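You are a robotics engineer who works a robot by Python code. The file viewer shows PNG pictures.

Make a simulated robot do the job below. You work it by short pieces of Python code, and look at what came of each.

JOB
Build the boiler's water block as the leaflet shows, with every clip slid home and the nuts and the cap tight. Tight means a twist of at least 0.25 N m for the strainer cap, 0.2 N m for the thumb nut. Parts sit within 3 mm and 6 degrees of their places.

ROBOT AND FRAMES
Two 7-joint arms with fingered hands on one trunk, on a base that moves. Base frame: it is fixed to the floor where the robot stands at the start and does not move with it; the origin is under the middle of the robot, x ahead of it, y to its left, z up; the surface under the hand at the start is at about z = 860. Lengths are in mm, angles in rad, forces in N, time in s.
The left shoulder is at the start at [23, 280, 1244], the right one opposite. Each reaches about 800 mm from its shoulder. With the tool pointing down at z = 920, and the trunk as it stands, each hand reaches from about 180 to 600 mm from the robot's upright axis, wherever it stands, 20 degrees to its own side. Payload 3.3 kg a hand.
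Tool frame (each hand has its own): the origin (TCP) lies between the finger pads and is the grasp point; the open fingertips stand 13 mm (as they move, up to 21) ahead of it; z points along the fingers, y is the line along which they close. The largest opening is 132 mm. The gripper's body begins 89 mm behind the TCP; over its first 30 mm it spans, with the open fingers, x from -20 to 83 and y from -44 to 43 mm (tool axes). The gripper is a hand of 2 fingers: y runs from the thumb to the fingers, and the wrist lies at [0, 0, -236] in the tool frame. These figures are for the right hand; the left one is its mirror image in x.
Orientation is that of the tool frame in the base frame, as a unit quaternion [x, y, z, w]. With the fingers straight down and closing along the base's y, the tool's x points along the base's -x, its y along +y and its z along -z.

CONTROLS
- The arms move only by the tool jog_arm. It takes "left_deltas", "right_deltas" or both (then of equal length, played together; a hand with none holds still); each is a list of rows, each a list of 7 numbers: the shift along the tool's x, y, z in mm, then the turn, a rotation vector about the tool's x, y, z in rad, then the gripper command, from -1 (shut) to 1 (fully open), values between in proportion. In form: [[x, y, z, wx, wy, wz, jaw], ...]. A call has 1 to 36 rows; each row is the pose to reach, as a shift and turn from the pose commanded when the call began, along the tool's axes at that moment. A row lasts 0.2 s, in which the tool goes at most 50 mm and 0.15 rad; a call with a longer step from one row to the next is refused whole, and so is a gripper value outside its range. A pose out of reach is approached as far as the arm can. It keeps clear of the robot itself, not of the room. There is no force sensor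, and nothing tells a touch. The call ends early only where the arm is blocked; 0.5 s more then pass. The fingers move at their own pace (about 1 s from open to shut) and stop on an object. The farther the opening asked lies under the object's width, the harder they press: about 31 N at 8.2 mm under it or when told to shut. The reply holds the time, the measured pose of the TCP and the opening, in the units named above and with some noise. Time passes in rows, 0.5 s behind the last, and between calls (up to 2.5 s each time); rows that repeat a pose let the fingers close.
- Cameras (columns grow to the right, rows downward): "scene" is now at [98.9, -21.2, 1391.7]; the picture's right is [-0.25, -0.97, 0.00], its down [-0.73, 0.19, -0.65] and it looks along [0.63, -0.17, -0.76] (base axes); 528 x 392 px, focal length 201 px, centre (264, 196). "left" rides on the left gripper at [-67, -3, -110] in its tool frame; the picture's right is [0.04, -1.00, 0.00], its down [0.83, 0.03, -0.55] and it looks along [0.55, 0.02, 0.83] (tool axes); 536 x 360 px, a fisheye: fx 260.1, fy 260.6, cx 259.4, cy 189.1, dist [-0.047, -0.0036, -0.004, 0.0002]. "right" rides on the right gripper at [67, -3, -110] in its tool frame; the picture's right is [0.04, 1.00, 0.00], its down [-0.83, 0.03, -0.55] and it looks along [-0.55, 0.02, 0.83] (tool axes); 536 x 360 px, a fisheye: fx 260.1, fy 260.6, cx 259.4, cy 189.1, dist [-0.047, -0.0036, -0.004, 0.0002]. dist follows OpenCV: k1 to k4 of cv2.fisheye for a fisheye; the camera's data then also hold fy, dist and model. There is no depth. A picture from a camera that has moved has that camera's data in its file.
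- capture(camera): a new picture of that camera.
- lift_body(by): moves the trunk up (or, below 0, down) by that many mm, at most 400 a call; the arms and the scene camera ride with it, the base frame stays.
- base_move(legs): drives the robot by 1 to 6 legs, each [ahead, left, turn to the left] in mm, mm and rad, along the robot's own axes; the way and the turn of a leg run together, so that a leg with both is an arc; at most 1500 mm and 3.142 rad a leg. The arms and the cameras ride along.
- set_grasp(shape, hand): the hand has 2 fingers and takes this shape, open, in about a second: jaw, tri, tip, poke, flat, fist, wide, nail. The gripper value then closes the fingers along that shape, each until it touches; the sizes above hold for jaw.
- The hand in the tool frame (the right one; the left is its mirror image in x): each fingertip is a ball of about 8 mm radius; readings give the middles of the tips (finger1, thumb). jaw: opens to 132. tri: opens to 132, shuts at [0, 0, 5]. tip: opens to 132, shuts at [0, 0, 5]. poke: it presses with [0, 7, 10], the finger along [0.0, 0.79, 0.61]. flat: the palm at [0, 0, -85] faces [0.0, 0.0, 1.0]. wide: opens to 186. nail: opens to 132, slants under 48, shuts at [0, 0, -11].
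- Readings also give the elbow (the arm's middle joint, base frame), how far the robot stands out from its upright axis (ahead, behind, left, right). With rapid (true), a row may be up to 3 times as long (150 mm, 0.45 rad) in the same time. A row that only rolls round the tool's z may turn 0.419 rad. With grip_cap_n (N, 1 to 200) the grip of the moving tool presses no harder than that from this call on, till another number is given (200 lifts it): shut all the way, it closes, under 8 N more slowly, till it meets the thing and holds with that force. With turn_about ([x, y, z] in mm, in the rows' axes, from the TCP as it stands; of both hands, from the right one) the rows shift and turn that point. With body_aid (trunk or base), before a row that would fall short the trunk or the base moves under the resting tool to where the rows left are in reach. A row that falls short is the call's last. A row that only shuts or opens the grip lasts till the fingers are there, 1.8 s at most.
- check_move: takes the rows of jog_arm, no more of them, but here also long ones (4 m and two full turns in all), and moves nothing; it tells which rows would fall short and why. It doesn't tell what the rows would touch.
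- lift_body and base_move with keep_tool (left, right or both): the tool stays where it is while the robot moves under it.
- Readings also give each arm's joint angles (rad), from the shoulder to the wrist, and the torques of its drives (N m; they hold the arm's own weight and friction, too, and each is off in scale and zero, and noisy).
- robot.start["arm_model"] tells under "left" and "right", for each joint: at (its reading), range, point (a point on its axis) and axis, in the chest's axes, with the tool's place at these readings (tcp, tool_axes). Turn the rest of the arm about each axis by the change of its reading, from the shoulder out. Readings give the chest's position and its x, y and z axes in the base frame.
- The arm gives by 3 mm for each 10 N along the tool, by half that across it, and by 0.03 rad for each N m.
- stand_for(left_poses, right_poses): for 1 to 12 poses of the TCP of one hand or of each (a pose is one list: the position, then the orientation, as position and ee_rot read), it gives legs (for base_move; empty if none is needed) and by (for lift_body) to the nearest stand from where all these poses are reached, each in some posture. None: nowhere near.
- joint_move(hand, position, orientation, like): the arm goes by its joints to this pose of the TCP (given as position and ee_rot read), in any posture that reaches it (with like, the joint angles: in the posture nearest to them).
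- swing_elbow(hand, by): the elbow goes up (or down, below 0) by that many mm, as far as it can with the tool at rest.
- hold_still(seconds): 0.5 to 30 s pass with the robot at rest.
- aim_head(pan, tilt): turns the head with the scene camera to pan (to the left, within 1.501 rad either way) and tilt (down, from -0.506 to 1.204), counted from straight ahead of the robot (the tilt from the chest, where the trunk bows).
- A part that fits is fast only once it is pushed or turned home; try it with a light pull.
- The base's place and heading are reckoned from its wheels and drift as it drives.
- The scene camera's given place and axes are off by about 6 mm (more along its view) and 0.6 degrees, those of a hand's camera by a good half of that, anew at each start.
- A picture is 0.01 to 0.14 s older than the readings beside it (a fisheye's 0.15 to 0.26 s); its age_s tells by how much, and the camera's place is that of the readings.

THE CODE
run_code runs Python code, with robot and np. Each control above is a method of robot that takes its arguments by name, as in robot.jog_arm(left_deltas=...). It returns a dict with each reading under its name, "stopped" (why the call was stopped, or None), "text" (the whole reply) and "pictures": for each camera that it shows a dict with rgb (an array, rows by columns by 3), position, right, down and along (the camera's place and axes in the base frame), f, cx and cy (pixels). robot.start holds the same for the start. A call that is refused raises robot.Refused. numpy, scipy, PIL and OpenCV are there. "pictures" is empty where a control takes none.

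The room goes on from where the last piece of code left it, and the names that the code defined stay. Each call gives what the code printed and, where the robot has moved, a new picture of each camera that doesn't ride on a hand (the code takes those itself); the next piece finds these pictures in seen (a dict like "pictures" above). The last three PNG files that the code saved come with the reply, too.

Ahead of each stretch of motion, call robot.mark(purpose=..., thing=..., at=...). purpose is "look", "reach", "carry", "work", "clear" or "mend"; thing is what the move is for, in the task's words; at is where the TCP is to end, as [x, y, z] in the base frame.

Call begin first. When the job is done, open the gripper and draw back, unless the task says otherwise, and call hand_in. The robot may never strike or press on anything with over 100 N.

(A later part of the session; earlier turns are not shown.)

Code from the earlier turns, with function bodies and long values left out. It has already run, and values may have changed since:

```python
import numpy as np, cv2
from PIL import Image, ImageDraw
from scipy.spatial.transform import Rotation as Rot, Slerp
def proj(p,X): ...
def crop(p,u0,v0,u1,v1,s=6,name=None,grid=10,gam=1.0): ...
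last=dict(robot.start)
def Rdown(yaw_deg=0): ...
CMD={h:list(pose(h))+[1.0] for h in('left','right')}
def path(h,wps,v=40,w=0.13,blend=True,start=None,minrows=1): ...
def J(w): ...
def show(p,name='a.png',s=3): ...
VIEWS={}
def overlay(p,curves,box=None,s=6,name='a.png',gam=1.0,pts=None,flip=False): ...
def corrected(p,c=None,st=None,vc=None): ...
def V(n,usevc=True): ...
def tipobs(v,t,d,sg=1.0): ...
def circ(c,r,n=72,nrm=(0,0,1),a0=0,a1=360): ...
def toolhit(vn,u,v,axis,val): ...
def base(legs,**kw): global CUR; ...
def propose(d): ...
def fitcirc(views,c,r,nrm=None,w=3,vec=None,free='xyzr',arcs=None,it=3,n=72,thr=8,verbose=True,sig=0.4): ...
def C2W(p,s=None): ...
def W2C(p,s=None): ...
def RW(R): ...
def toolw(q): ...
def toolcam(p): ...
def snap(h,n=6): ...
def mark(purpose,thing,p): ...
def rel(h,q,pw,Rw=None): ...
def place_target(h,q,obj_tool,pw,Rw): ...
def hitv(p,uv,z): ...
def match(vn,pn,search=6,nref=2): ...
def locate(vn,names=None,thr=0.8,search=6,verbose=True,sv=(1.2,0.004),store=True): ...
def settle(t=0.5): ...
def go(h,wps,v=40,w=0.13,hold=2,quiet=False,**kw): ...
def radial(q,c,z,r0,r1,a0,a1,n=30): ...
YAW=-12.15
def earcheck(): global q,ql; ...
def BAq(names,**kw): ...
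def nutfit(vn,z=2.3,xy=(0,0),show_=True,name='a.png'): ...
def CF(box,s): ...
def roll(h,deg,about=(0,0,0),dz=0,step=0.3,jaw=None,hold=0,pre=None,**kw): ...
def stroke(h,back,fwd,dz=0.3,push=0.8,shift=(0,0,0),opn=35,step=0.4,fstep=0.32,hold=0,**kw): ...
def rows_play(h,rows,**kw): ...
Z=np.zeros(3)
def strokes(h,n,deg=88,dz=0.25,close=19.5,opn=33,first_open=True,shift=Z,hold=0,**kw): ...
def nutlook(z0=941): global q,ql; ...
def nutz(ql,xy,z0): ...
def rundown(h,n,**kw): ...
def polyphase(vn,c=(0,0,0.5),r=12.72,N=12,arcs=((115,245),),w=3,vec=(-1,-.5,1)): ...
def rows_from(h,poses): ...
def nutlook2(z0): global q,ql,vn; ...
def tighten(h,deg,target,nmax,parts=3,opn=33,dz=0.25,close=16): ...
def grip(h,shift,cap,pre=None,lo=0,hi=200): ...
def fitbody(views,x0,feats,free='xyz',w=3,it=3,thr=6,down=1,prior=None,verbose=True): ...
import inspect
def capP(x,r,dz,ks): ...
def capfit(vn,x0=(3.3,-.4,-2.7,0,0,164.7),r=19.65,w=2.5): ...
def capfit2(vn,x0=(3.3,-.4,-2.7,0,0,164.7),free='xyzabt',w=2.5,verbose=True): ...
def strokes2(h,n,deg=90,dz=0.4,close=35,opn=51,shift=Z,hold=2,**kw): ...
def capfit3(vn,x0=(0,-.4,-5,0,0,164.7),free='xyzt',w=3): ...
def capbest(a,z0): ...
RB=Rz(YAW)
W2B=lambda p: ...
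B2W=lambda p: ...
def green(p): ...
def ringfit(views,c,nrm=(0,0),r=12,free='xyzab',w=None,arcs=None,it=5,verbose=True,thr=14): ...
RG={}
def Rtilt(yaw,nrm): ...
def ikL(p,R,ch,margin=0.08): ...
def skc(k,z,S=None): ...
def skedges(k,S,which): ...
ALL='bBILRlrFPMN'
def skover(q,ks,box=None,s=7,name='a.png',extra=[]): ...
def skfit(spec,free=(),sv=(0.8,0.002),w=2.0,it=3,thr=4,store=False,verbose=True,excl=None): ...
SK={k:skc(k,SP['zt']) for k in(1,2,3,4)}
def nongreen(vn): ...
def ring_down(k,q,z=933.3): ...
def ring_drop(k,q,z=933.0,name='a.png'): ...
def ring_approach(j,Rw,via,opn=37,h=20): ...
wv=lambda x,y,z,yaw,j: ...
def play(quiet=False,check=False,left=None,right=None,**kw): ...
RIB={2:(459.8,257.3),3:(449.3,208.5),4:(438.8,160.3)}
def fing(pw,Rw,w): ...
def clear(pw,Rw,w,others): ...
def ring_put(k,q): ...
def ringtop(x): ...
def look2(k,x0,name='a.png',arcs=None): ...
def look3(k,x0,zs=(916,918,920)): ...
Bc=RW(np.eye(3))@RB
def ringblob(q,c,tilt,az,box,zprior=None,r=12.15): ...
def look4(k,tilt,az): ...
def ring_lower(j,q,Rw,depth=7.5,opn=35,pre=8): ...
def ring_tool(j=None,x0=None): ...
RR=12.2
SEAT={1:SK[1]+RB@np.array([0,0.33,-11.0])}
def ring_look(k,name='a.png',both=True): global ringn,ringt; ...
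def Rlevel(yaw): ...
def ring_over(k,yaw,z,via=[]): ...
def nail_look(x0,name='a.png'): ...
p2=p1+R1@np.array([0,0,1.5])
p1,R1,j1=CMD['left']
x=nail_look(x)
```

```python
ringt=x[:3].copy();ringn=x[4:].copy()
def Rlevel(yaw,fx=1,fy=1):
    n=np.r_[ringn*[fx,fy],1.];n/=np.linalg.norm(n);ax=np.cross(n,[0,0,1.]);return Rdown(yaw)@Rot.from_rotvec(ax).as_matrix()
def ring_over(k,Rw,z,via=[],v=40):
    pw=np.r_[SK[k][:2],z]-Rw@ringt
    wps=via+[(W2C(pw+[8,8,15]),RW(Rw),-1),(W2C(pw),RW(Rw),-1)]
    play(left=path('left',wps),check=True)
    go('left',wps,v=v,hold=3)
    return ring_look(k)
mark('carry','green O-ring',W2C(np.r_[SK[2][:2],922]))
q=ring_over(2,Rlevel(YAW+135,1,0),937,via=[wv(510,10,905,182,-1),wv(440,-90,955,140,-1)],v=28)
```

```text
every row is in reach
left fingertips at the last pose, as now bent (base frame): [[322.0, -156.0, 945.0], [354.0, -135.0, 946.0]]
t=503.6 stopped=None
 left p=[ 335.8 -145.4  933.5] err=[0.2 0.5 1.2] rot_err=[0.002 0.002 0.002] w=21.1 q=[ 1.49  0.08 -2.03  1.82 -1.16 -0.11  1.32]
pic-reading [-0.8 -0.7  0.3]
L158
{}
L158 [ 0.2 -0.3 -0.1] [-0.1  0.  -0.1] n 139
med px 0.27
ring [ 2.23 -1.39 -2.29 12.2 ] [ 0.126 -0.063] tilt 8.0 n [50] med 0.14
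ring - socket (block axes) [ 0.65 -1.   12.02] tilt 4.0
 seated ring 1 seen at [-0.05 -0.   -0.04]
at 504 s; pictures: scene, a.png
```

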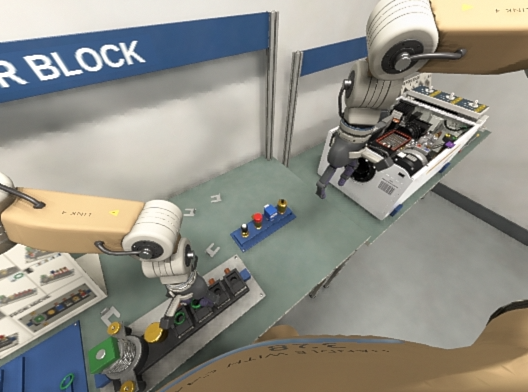

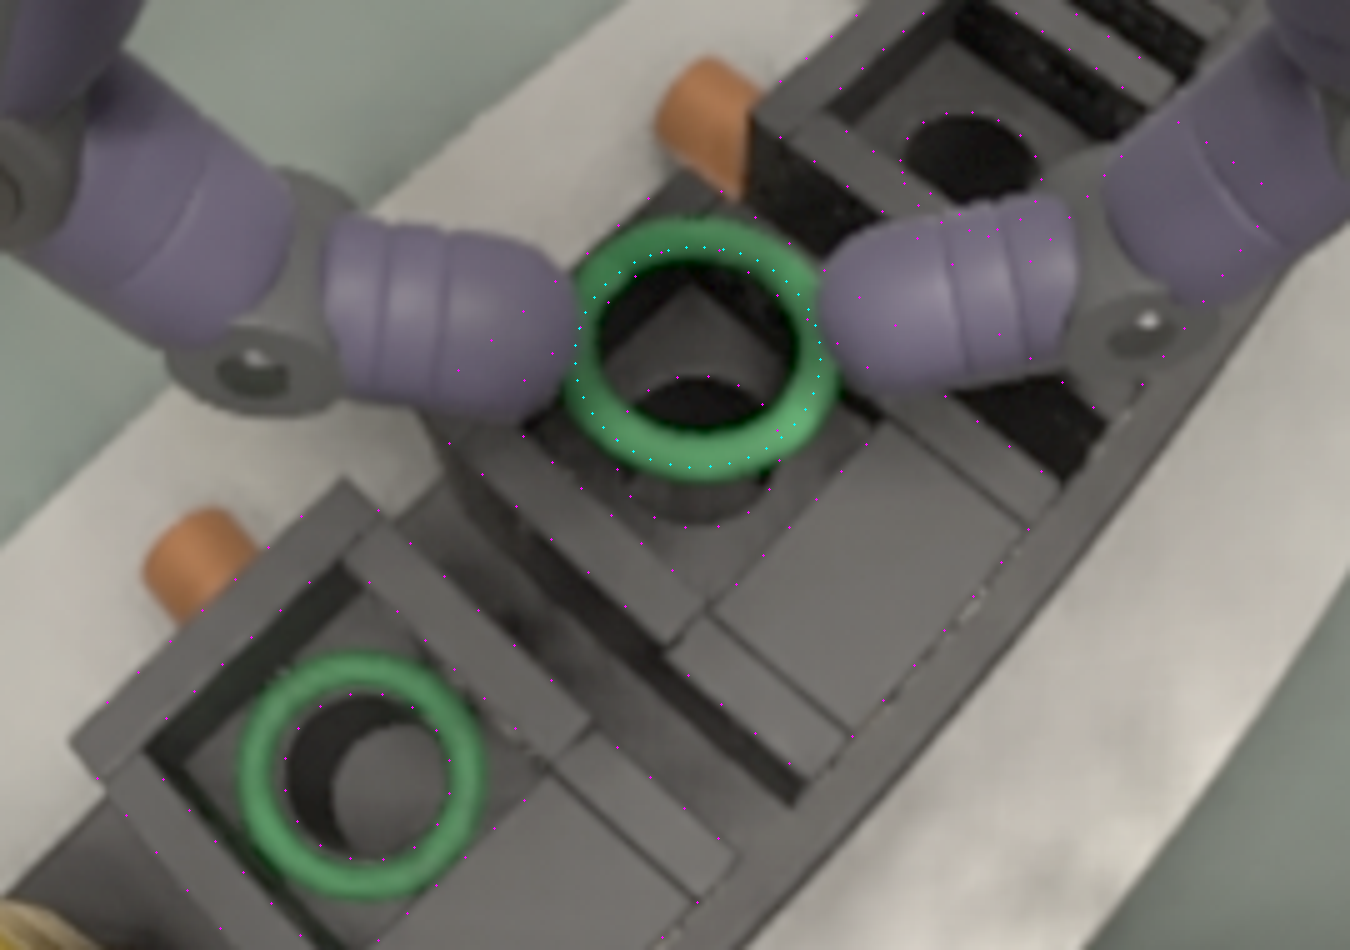

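```python
for v in('L155','L157','L158'):
    qt=toolcam(VIEWS[v])
    for w in(50,60): print(v,w,end=' ');x=ringfit([qt],[1.1,-1.5,-4.8],[0.09,-0.14],free='xyzab',r=RR,arcs=[[(-w,w),(180-w,180+w)]])
    # inner edge, never hidden
    print('inner',end=' ');y=fitcirc([qt],[1.1,-1.5,-4.8],10.2,nrm=(0.09,-0.14,1),free='xyzab',vec=(-.5,1,-.5),w=2.5)
qt=toolcam(VIEWS['L154']);y=fitcirc([qt],[0,0,-4.6],10.2,free='xyzab',vec=(-.5,1,-.5),w=2.5)
m=Image.new('RGB',(1600,700))
for i,v in enumerate(('L157','L158')): m.paste(crop(VIEWS[v],218,145,298,215,s=10,grid=0,gam=0.7).rotate(180),(800*i,0))
m.save('a.png')
```

```text
L155 50 ring [ 0.29 -1.65 -6.88 12.2 ] [-0.011 -0.118] tilt 6.7 n [32] med 0.04
L155 60 ring [ 0.71 -1.63 -6.18 12.2 ] [ 0.002 -0.12 ] tilt 6.8 n [40] med 0.07
inner circle [-0.45 -1.65 -7.83 10.2 ] [-0.021 -0.151] n [72] med 0.15
L157 50 ring [ 0.21 -1.56 -6.29 12.2 ] [ 0.059 -0.137] tilt 8.5 n [32] med 0.03
L157 60 ring [ 0.64 -1.55 -5.56 12.2 ] [ 0.074 -0.142] tilt 9.1 n [40] med 0.04
inner circle [-0.21 -1.57 -6.69 10.2 ] [ 0.044 -0.155] n [72] med 0.17
L158 50 ring [ 0.92 -1.4  -4.51 12.2 ] [ 0.075 -0.059] tilt 5.4 n [32] med 0.07
L158 60 ring [ 1.5  -1.4  -3.53 12.2 ] [ 0.096 -0.06 ] tilt 6.5 n [40] med 0.07
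inner circle [ 1.32 -1.59 -3.7  10.2 ] [ 0.031 -0.07 ] n [67] med 0.22
circle [-1.8  -0.09 -7.37 10.2 ] [-0.036  0.003] n [72] med 0.17
at 504 s; pictures: a.png
```

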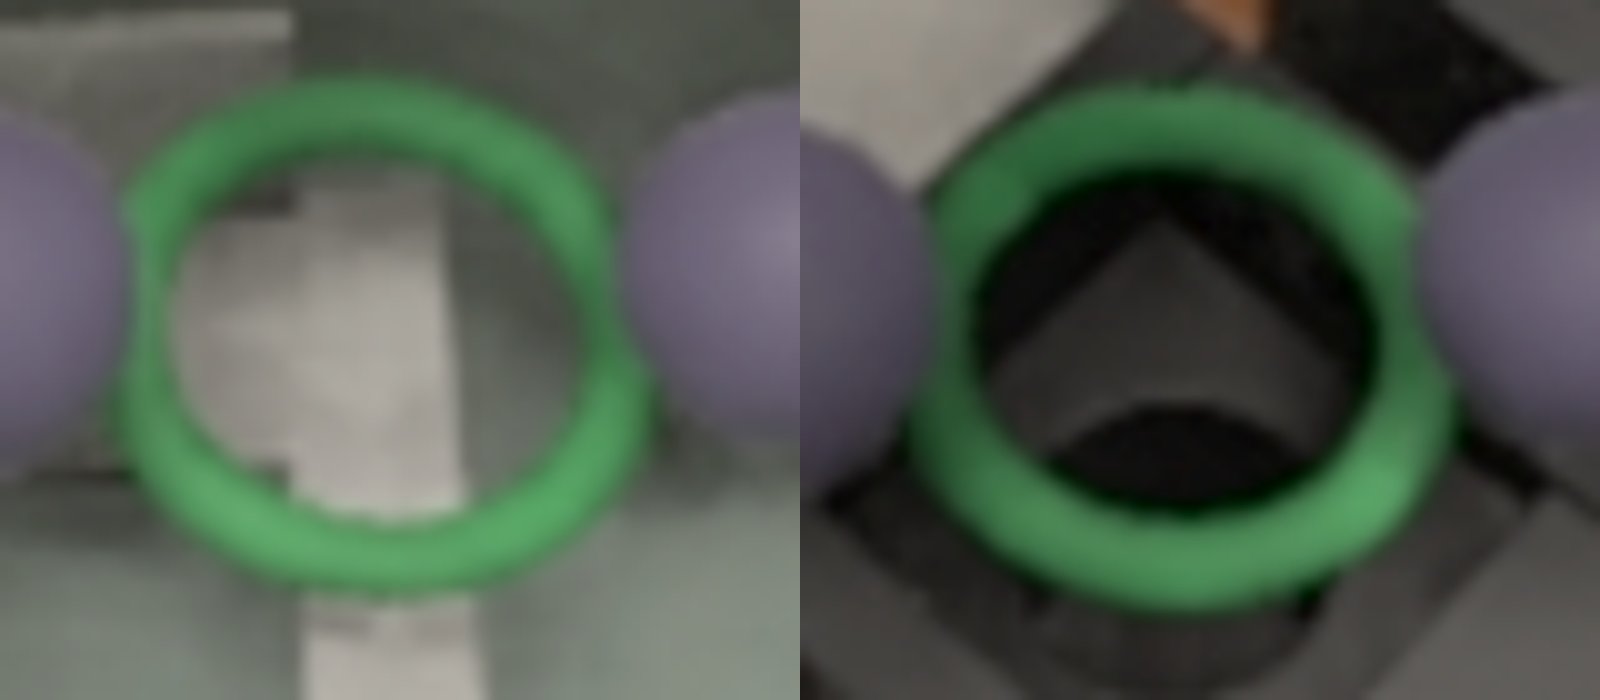

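```python
src=inspect.getsource(ring_look).replace('[(-75,75),(105,255)]','[(-50,50),(130,230)]');exec(src)
ringt=np.array([0.92,-1.4,-4.5]);ringn=np.array([0.075,-0.059])
def ring_down(k,q,h,pre=4):
    tp,tR=toolw(q);p,_=rel('left',q,SK[k]+[0,0,h]-tR@ringt);R=CMD['left'][1]
    go('left',[(p+[0,0,pre],R,-1),(p,R,-1)] if pre else [(p,R,-1)],v=6,hold=2)
    return ring_look(k)
q=ring_down(2,q,2.0)
```

```text
t=505.1 stopped=None
 left p=[ 335.4 -145.1  922.9] err=[-0.3  0.6  2.9] rot_err=[-0.002  0.004 -0.002] w=20.6 q=[ 1.46  0.08 -2.04  1.79 -1.14 -0.12  1.29]
pic-reading [-1.1 -0.6 -0.2]
L159
{}
L159 [ 1.1  0.1 -1. ] [ 1.9 -1.3  2.8] n 139
med px 0.33
ring [ 0.58 -1.09 -5.42 12.2 ] [ 0.053 -0.082] tilt 5.6 n [32] med 0.1
ring - socket (block axes) [-0.14  0.98  3.39] tilt 5.1
 seated ring 1 seen at [-0.02 -0.03 -0.31]
at 505 s; pictures: scene, a.png
```

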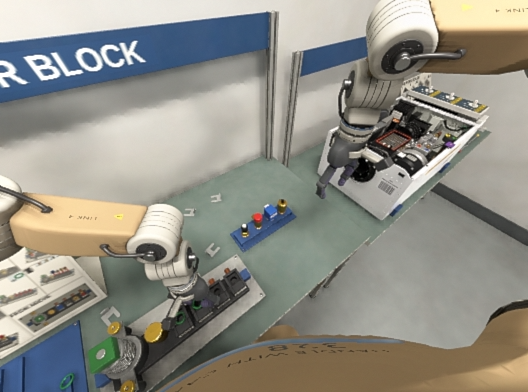

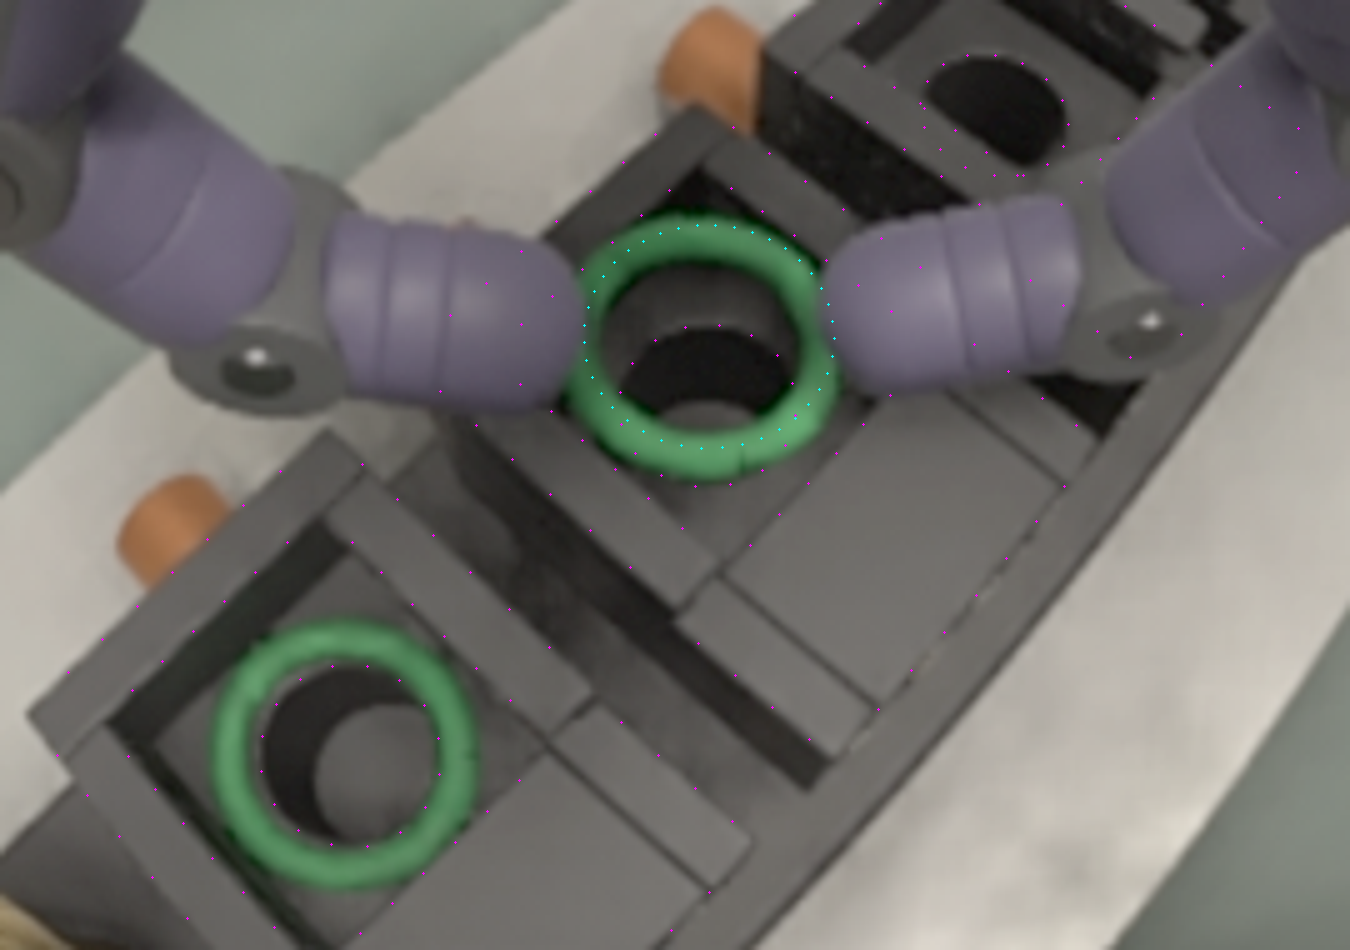

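```python
p1,R1,_=CMD['left'];p2=p1+Bc@np.array([0.1,-1.0,0.3])
play(left=[[p2,R1,-1]]*3)
q=ring_look(2)
```

```text
t=505.8 stopped=None
 left p=[ 335.8 -145.4  923.1] err=[0.2 1.3 2.8] rot_err=[0.001 0.005 0.001] w=20.5 q=[ 1.46  0.08 -2.04  1.79 -1.14 -0.12  1.29]
pic-reading [-1.1 -0.5 -0.1]
L160
{}
L160 [ 0.9  0.2 -1.2] [ 1.6 -3.3  2.1] n 144
med px 0.33
ring [ 0.78 -1.02 -5.   12.2 ] [ 0.065 -0.09 ] tilt 6.3 n [32] med 0.07
ring - socket (block axes) [0.39 0.71 3.11] tilt 5.4
 seated ring 1 seen at [-0.16 -0.01  0.09]
at 506 s; pictures: scene, a.png
```

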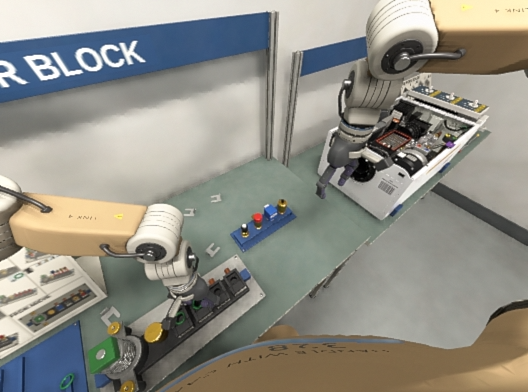

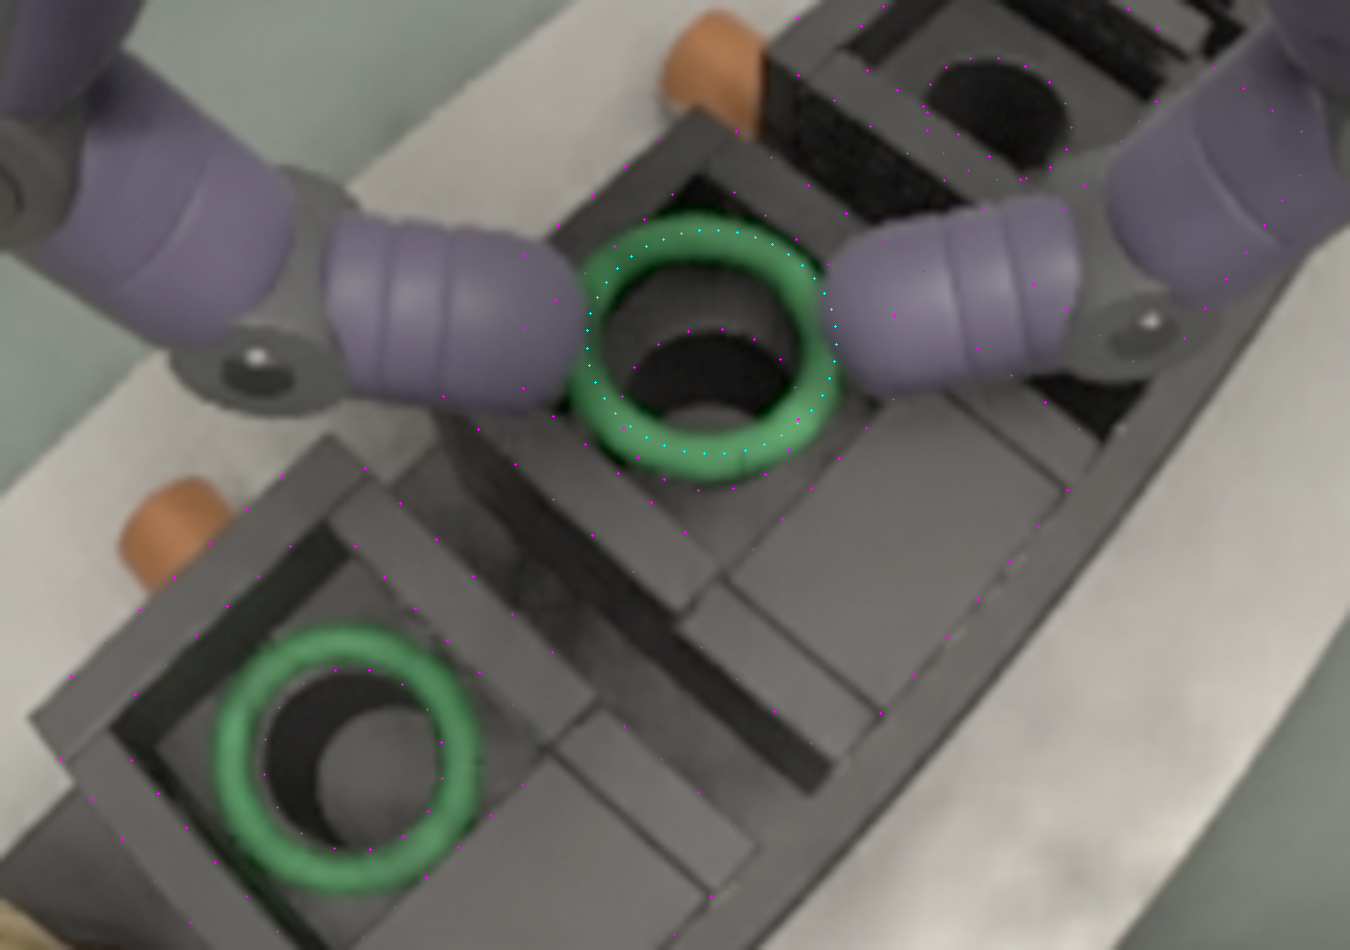

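```python
def ring_release(k,d=(0,0,0),opn=33):
    p1,R1,_=CMD['left'];p2=p1+Bc@np.array(d,float)
    play(left=([[p2,R1,-1]]*2 if np.any(d) else [])+[[p2,R1,J(opn)]]*3)
    a=snap('left');q=locate(a,verbose=False)
    skfit({a:[(j,ALL) for j in(k-1,k,k+1) if 1<=j<=4]},sv=(1.0,0.0025),w=3,it=4,store=True,excl=nongreen(a),verbose=False);q=V(a)
    x=ringfit([q],np.r_[SK[k][:2],912.6],free='xyzab',r=RR,it=6);print('ring - socket',((x[:3]-SK[k])@RB).round(2))
    overlay(q,[proj(q,circ(x[:3],RR,40,(x[4],x[5],1)))],box=(170,80,350,220),s=7,name='b.png',flip=True,gam=0.7)
    return q,x
q,x=ring_release(2,(-0.1,-0.1,0.7))
```

```text
t=507.9 stopped=None
 left p=[ 335.9 -146.1  922.9] err=[0.4 0.6 1.9] rot_err=[0.003 0.004 0.   ] w=32.2 q=[ 1.46  0.08 -2.04  1.79 -1.14 -0.12  1.29]
pic-reading [-0.9  0.4 -0.4]
L161
ring [ 337.15 -144.63  912.53   12.2 ] [-0.026 -0.043] tilt 2.9 n [60] med 0.16
ring - socket [  0.82   0.14 -11.11]
at 508 s; pictures: scene, b.png
```

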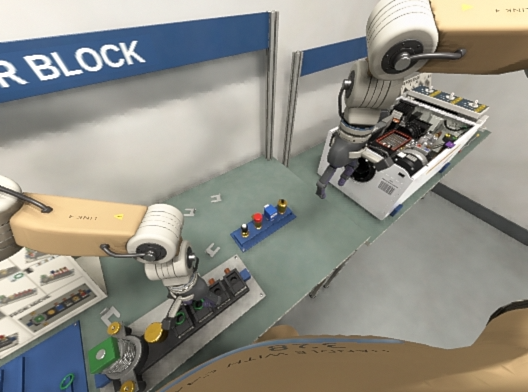

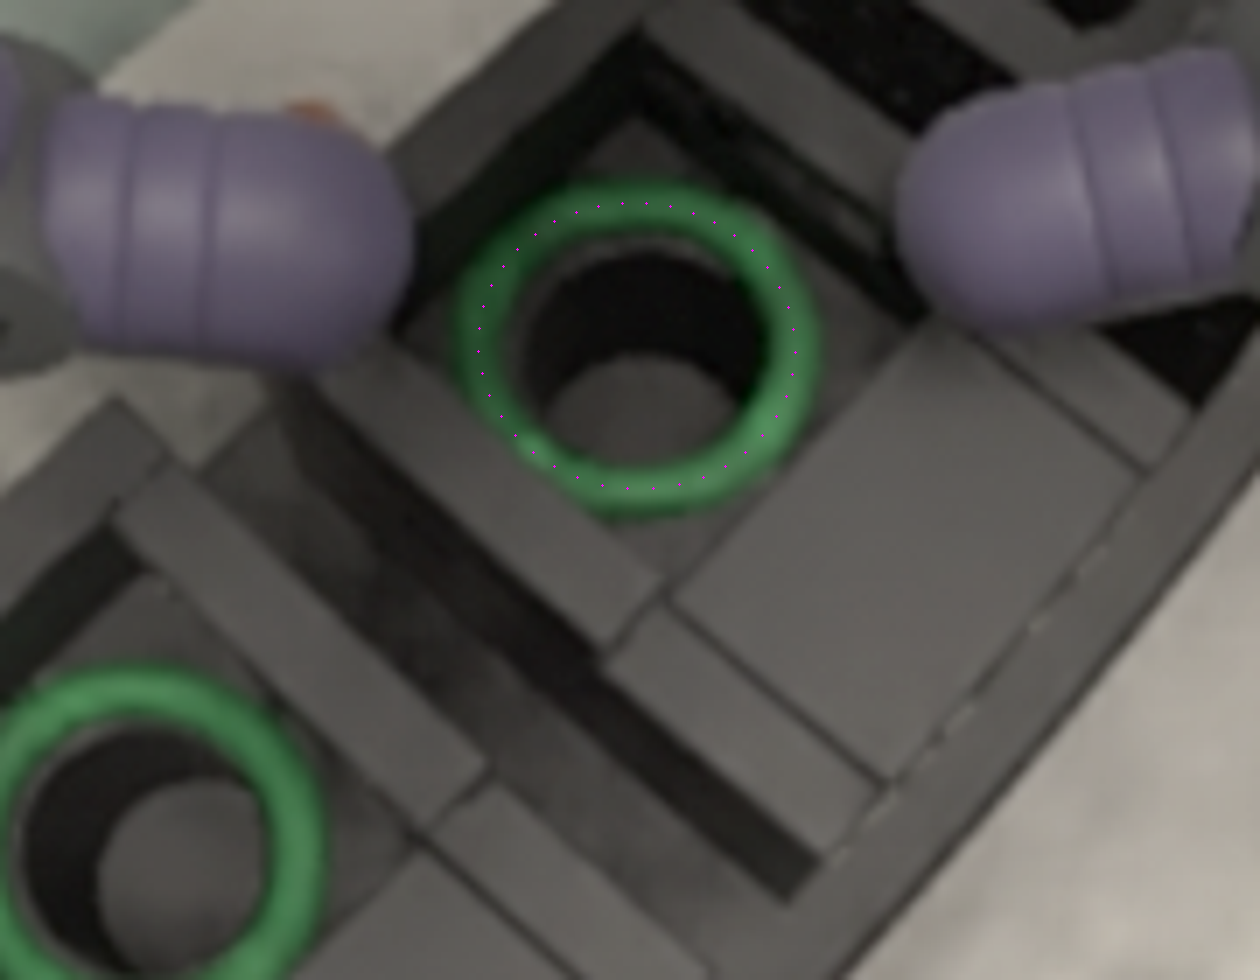

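```python
SEAT[2]=SK[2]+RB@np.array([0.8,0.2,-11.0])
RG[3]=ringfit([V(v) for v in('L112','L80','L102','L141','L149')],RG[3][:3],RG[3][4:],free='xyzab',r=RR)
RG[4]=ringfit([V(v) for v in('L113','L112','L139','L141','L150')],RG[4][:3],RG[4][4:],free='xyzab',r=RR)
def nailpts(pw,Rw,w):
    P=[];r=[]
    for s in(1,-1):
        y0=w/2+8.1
        for t in np.linspace(0,1,6): P.append([0,s*(y0+24*t),-11.4-5*t]);r.append(8.4+2*t)
        for a in(-5,0,5):
            for b in(0,4,8): P.append([a,s*(y0-b),-3.5]);r.append(0.5)
    return pw+np.array(P)@Rw.T,np.array(r)
def clear2(pw,Rw,w,others):
    P,r=nailpts(pw,Rw,w);out={}
    for k,c in RIB.items():
        L=(P-np.r_[c,869])@RB;e=np.abs(L)-[20,4.8,4];d=np.where((e<0).all(1),e.max(1),np.linalg.norm(np.maximum(e,0),axis=1));out['rib%d'%k]=round(float((d-r).min()),1)
    out['tray']=round(float((P[:,2]-r).min()-865),1)
    for k in others:
        C=circ(RG[k][:3],RR,60,(RG[k][4],RG[k][5],1));out[k]=round(float((np.linalg.norm(P[:,None]-C,axis=2)-r[:,None]-2).min()),1)
    return out
for k,ys in((3,(221,226,231,236,241)),(4,(160,170,175,180,185))):
  for yaw in ys:
    Rw=Rtilt(yaw,RG[k][4:]);pw=RG[k][:3]+Rw[:,2]*6.0
    print(k,yaw,clear2(pw,Rw,37,[4] if k==3 else []),clear2(pw,Rw,22,[]))
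```

```text
ring [460.19 210.49 874.02  12.2 ] [0.325 0.525] tilt 31.7 n [60, 60, 60, 60, 60] med 0.19
ring [451.17 159.33 872.67  12.2 ] [ 0.373 -0.007] tilt 20.5 n [60, 60, 60, 60, 60] med 0.2
3 221 {'rib2': 1.6, 'rib3': 4.8, 'rib4': 30.7, 'tray': -0.4, 4: 23.4} {'rib2': 2.1, 'rib3': 0.1, 'rib4': 31.8, 'tray': 0.7}
3 226 {'rib2': 5.7, 'rib3': 3.4, 'rib4': 32.2, 'tray': 0.9, 4: 25.0} {'rib2': 5.5, 'rib3': -0.4, 'rib4': 33.6, 'tray': 1.7}
3 231 {'rib2': 9.7, 'rib3': 2.0, 'rib4': 34.0, 'tray': 2.0, 4: 26.5} {'rib2': 9.2, 'rib3': -0.7, 'rib4': 35.4, 'tray': 2.5}
3 236 {'rib2': 13.6, 'rib3': 1.1, 'rib4': 35.8, 'tray': 3.2, 4: 27.9} {'rib2': 12.9, 'rib3': -0.4, 'rib4': 36.6, 'tray': 3.4}
3 241 {'rib2': 17.5, 'rib3': 1.5, 'rib4': 37.7, 'tray': 3.1, 4: 29.1} {'rib2': 16.6, 'rib3': -0.1, 'rib4': 37.9, 'tray': 3.3}
4 160 {'rib2': 32.0, 'rib3': -6.6, 'rib4': 10.9, 'tray': 0.2} {'rib2': 39.4, 'rib3': -5.8, 'rib4': 3.4, 'tray': 1.0}
4 170 {'rib2': 31.8, 'rib3': -4.1, 'rib4': 11.6, 'tray': 1.7} {'rib2': 39.2, 'rib3': -3.3, 'rib4': 4.2, 'tray': 2.1}
4 175 {'rib2': 32.3, 'rib3': -2.8, 'rib4': 11.1, 'tray': 2.4} {'rib2': 39.7, 'rib3': -2.0, 'rib4': 3.7, 'tray': 2.6}
4 180 {'rib2': 33.3, 'rib3': -1.5, 'rib4': 10.4, 'tray': 2.9} {'rib2': 40.5, 'rib3': -0.7, 'rib4': 3.1, 'tray': 2.9}
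4 185 {'rib2': 34.7, 'rib3': -0.0, 'rib4': 9.7, 'tray': 2.1} {'rib2': 41.6, 'rib3': 0.6, 'rib4': 2.4, 'tray': 2.4}
at 508 s; pictures: none, as the robot has not moved
```

```python
def nail_approach(j,Rw,via,opn=38,h=22):
    c=RG[j][:3];pw=c+Rw[:,2]*6.0
    mark('reach','green O-ring',W2C(pw))
    wps=via+[(W2C(pw-Rw[:,2]*(h+20)),RW(Rw),J(opn)),(W2C(pw-Rw[:,2]*h),RW(Rw),J(opn))]
    play(left=path('left',wps+[(W2C(pw),RW(Rw),J(opn))]),check=True)
    go('left',wps,hold=3)
    a=snap('left');q=locate(a);print(toolw(q)[0])
    x=ringfit([q],c,RG[j][4:],free='xyzab',r=RR)
    show(q,'a.png');return a,q,x
Rw3=Rtilt(238,RG[3][4:])
a,q,x=nail_approach(3,Rw3,[wv(345,-135,950,127,J(38)),wv(440,-70,962,155,J(38)),wv(485,50,960,185,J(38)),(W2C([482,170,930]),RW(Rtilt(220,RG[3][4:]*0.5)),J(38))])
```

```text
every row is in reach
left fingertips at the last pose, as now bent (base frame): [[483.0, 200.0, 880.0], [446.0, 223.0, 880.0]]
t=513.4 stopped=None
 left p=[467.8 217.  888.9] err=[0.9 1.4 1.3] rot_err=[-0.002  0.001  0.002] w=37.0 q=[ 1.25  1.47 -2.3   1.46 -0.46  0.61  1.67]
pic-reading [-1.  -1.3 -0.7]
L162
too few {'scrFL': array([161.927,  22.534])}
[464.977 218.405 888.558]
ring [459.27 208.95 875.45  12.2 ] [0.311 0.477] tilt 29.7 n [60] med 0.08
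at 513 s; pictures: scene, a.png
```

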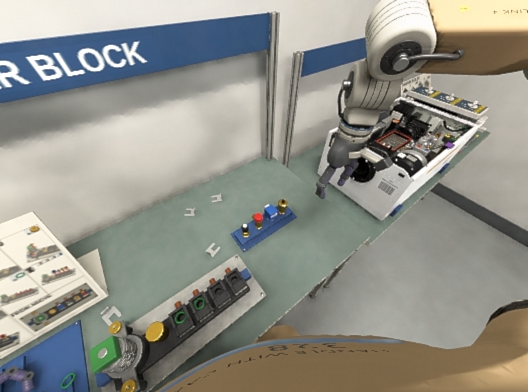

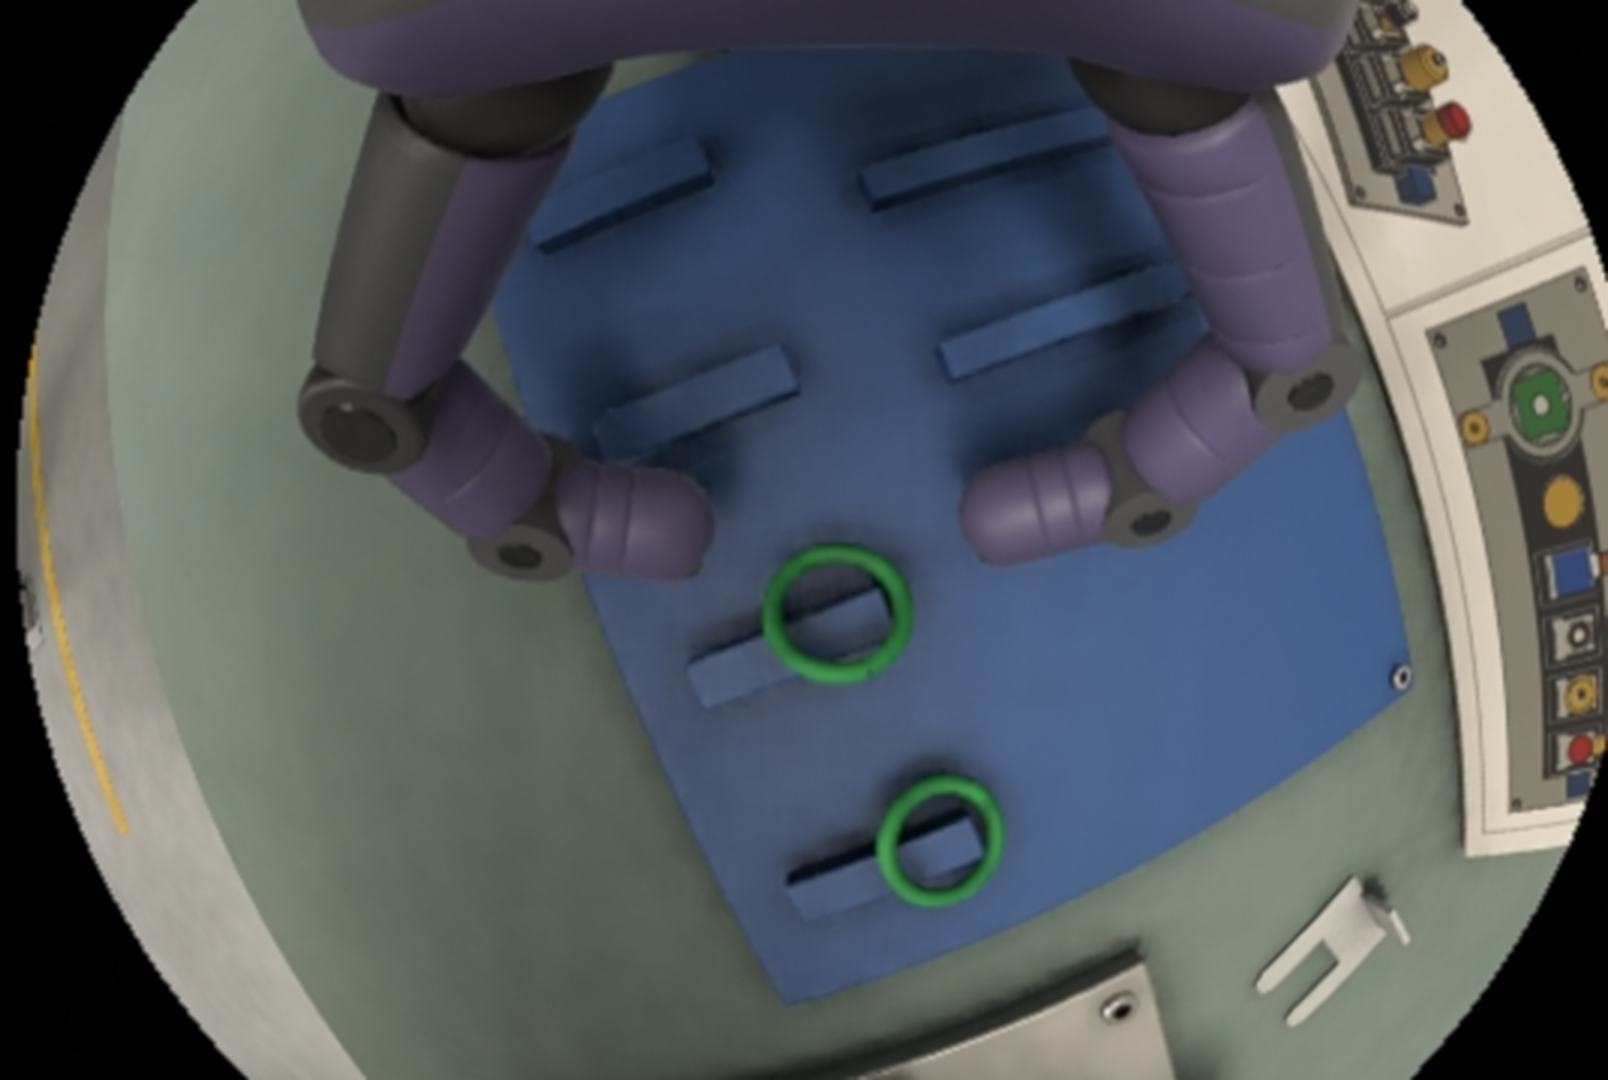

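```python
def nail_lower(a,z0=16,tgt=(0,-0.3,-6.3),opn=38):
    qt=toolcam(VIEWS[a]);x=ringfit([qt],[0,0,z0],free='xyzab',r=RR,it=6)
    p1,R1,_=CMD['left'];p=p1+R1@(x[:3]-tgt)
    go('left',[(p-R1[:,2]*8,R1,J(opn)),(p,R1,J(opn))],v=9,hold=2)
    x[:3]=tgt;return nail_look(x)
x=nail_lower(a)
```

```text
ring [-2.47  0.11 16.98 12.2 ] [ 0.038 -0.013] tilt 2.3 n [60] med 0.07
t=514.8 stopped=None
 left p=[461.6 203.4 869.9] err=[1.9 0.2 0.8] rot_err=[-0.002  0.001  0.002] w=37.0 q=[ 1.03  1.42 -2.14  1.45 -0.39  0.58  1.7 ]
pic-reading [-0.4 -1.5 -1.4]
L163
ring [ 0.61 -1.32 -6.42 12.2 ] [ 0.033 -0.017] tilt 2.1 n [46] med 0.05
[[0.1, 27.2, -10.9], [0.4, -27.8, -11.2]] [4.38, 5.97, 3.29, 0.68, -0.02, 0.3, 0.09]
at 515 s; pictures: scene, a.png
```

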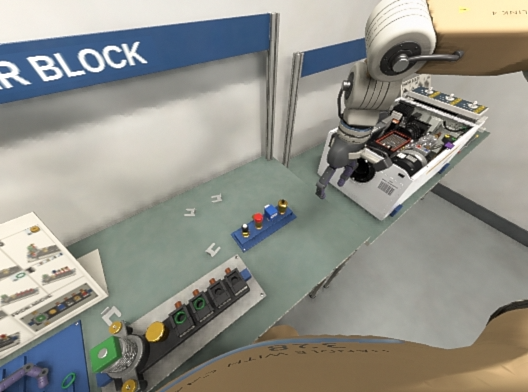

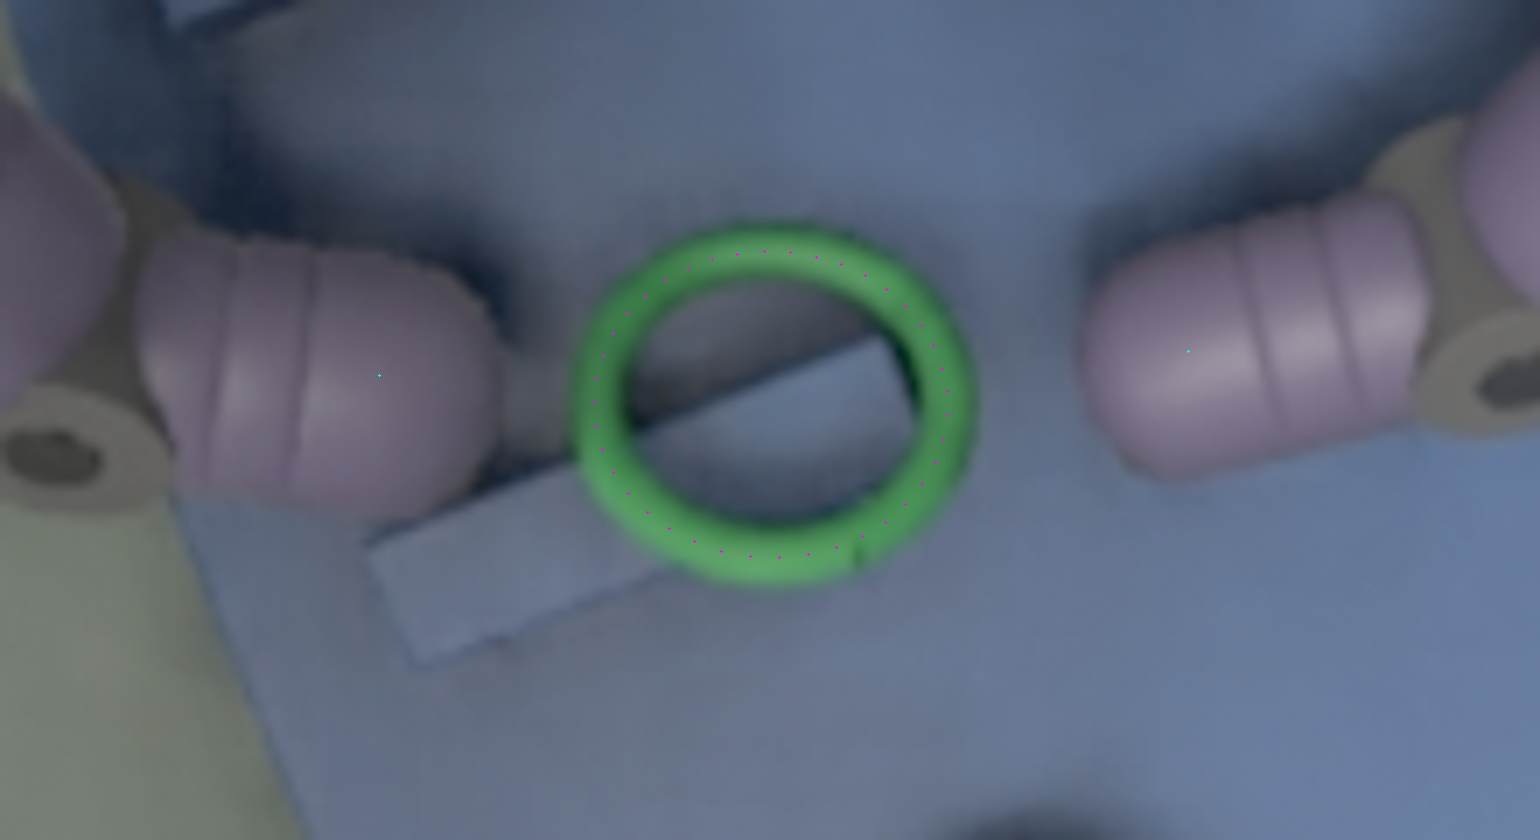

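```python
def nail_look(x0,name='a.png'):
    a=snap('left');qt=toolcam(VIEWS[a]);x=ringfit([qt],x0[:3],x0[4:],free='xyzab',r=RR,arcs=[[(-50,50),(130,230)]])
    print(last['left_fingertips'],last['left_width'])
    overlay(qt,[proj(qt,circ(x[:3],RR,40,(x[4],x[5],1))),proj(qt,np.array(last['left_fingertips']))],box=(150,120,370,240),s=7,name=name,flip=True,gam=0.7);return x
def nail_pick(x,shift):
    p1,R1,j1=CMD['left'];p2=p1+R1@np.array(shift,float)
    play(left=([[p2,R1,j1]] if np.any(shift) else [])+[[p2,R1,-1]]*2,grip_cap_n=5)
    x=nail_look(x,'b.png');assert 17<last['left_width']<28 and abs(x[0])<3
    play(left=[[p2+(np.array([0,0,1])-R1[:,2])/2*z,R1,-1] for z in(6,14,20,20,20)])
    return nail_look(x)
x=nail_pick(x,Z)
```

```text
t=516.4 stopped=None
 left p=[461.7 203.6 870.4] err=[2.  0.4 1.3] rot_err=[-0.002  0.001  0.002] w=23.5 q=[ 1.04  1.42 -2.14  1.45 -0.39  0.58  1.7 ]
pic-reading [-0.3 -1.5 -1.5]
L164
ring [ 0.15 -1.44 -5.87 12.2 ] [ 0.037 -0.026] tilt 2.6 n [32] med 0.08
[[-0.4, 18.6, -11.5], [0.3, -21.2, -11.4]] 23.5
t=517.5 stopped=None
 left p=[463.  207.6 887.3] err=[ 0.5 -0.1 -0.3] rot_err=[-0.002  0.001  0.002] w=22.8 q=[ 1.09  1.48 -2.11  1.5  -0.5   0.57  1.66]
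pic-reading [2.3 0.3 0.1]
L165
ring [ 0.8  -1.57 -4.45 12.2 ] [0.081 0.024] tilt 4.8 n [32] med 0.06
[[-0.4, 18.6, -11.5], [0.3, -21.2, -11.4]] 22.8
at 518 s; pictures: scene, b.png, a.png
```

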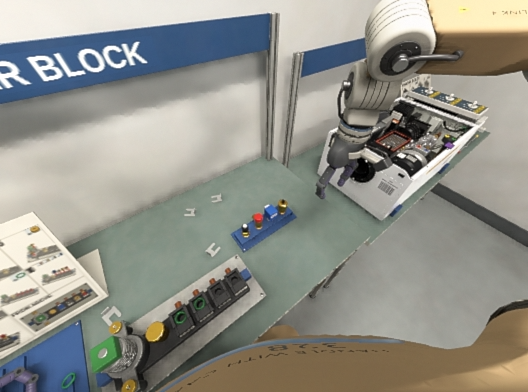

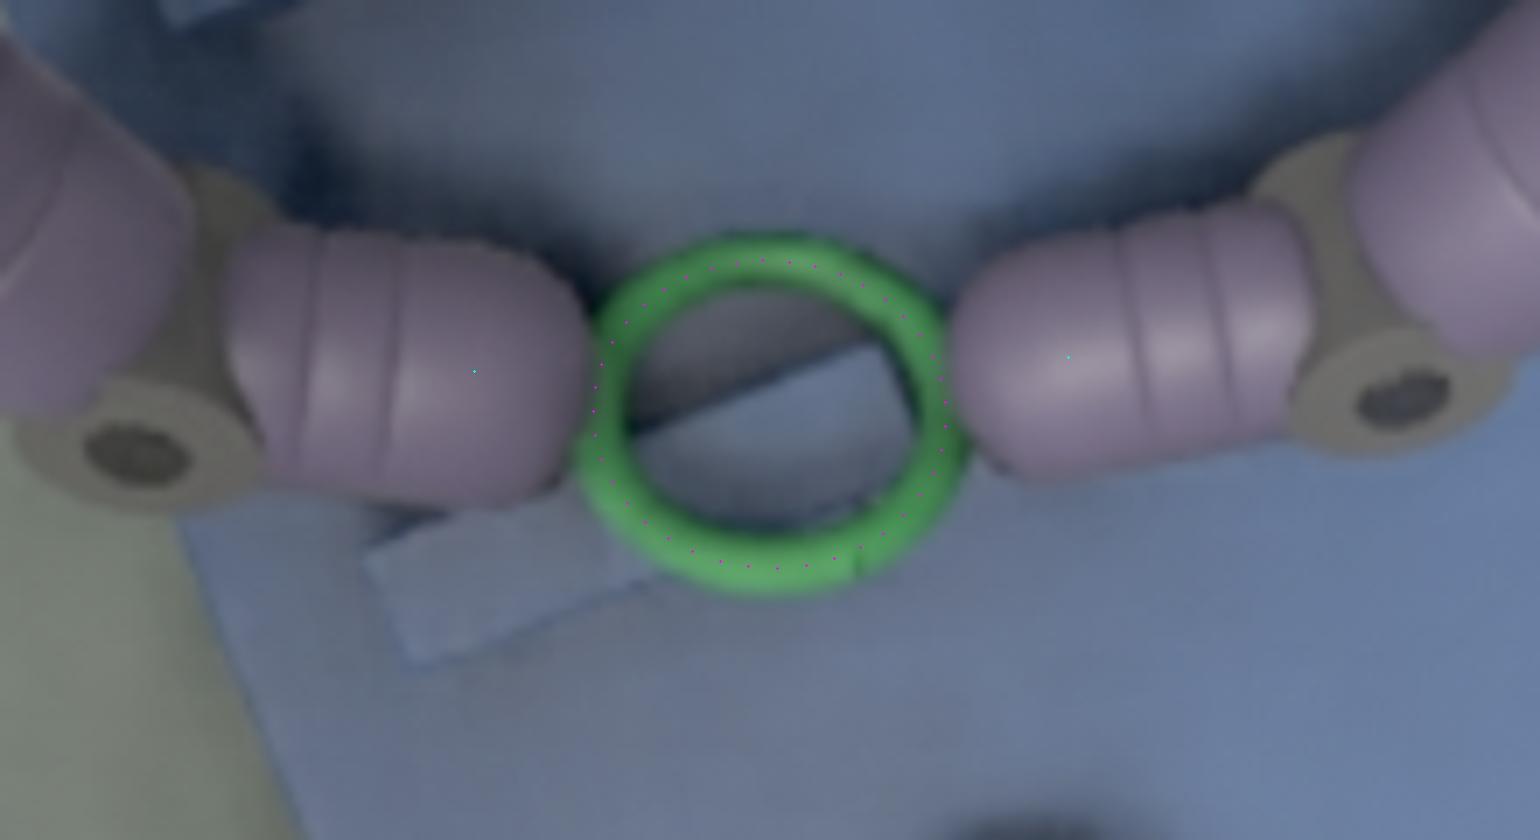

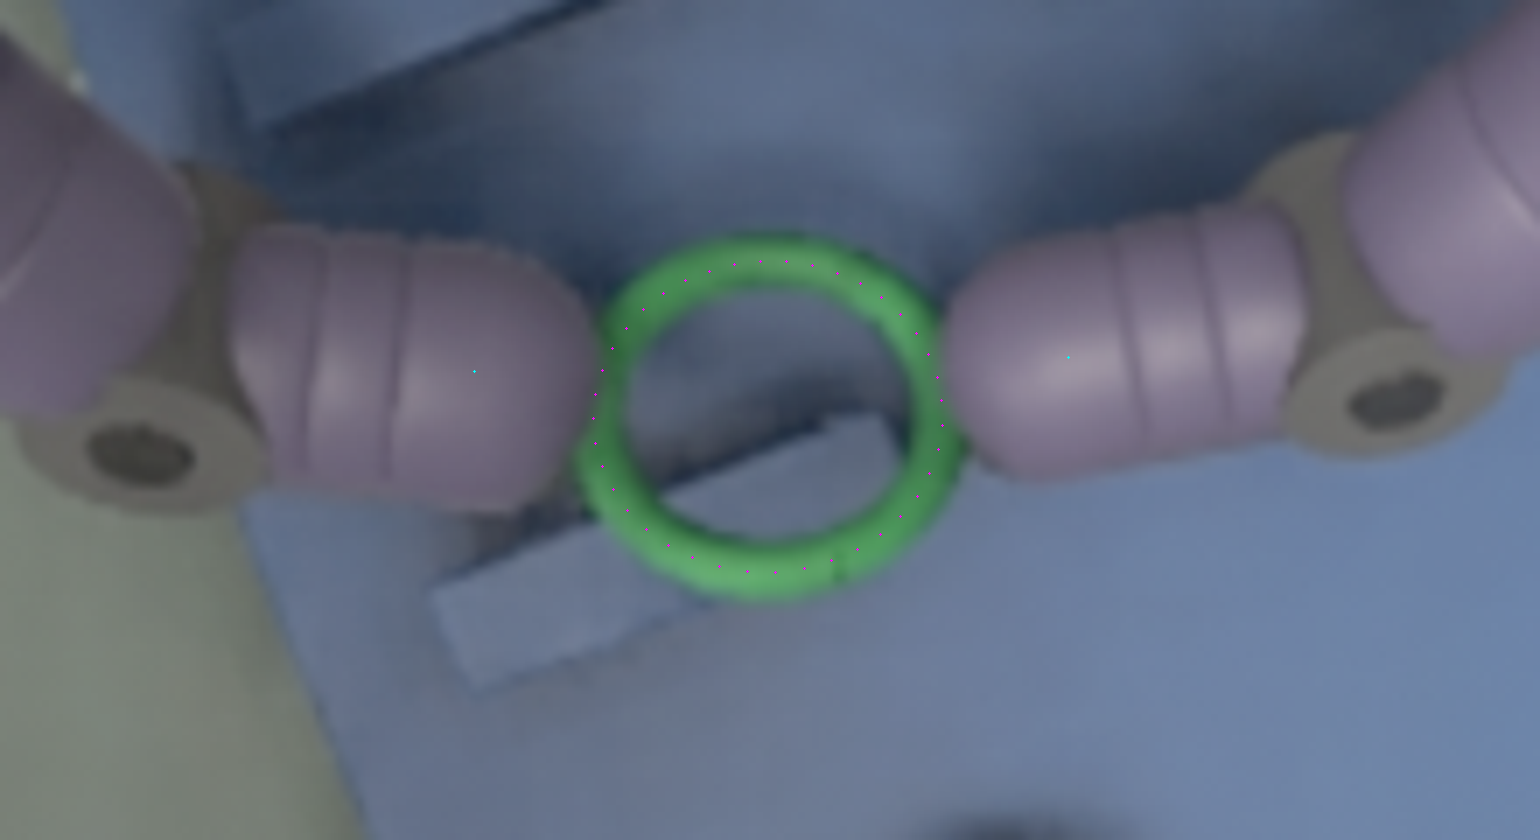

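```python
ringt=x[:3].copy();ringn=x[4:]*0.6
mark('carry','green O-ring',W2C(np.r_[SK[3][:2],922]))
q=ring_over(3,Rlevel(YAW+135,1,0),935,via=[(W2C([478,180,925]),RW(Rtilt(225,RG[3][4:]*0.6)),-1),wv(488,60,958,192,-1),wv(440,-80,960,155,-1)],v=32)
```

```text
every row is in reach
left fingertips at the last pose, as now bent (base frame): [[309.0, -209.0, 943.0], [342.0, -188.0, 944.0]]
t=522.8 stopped=None
 left p=[ 325.6 -199.6  930. ] err=[ 1.4 -0.4 -0.6] rot_err=[-0.001  0.     0.   ] w=0.3 q=[ 1.45 -0.05 -1.97  1.62 -1.2  -0.1   1.27]
pic-reading [-2.2  0.1  0.7]
L166
{}
L166 [ 1.3 -1.   0.5] [-2.4 -0.9  1.9] n 146
med px 0.32
ring [ 0.8  -1.57 -4.45 12.2 ] [0.049 0.015] tilt 2.9 n [0] med nan
ring - socket (block axes) [ 2.07 -1.07 11.8 ] tilt 0.9
 seated ring 2 seen at [ 0.44  0.45 -0.85]
at 523 s; pictures: scene, a.png
```

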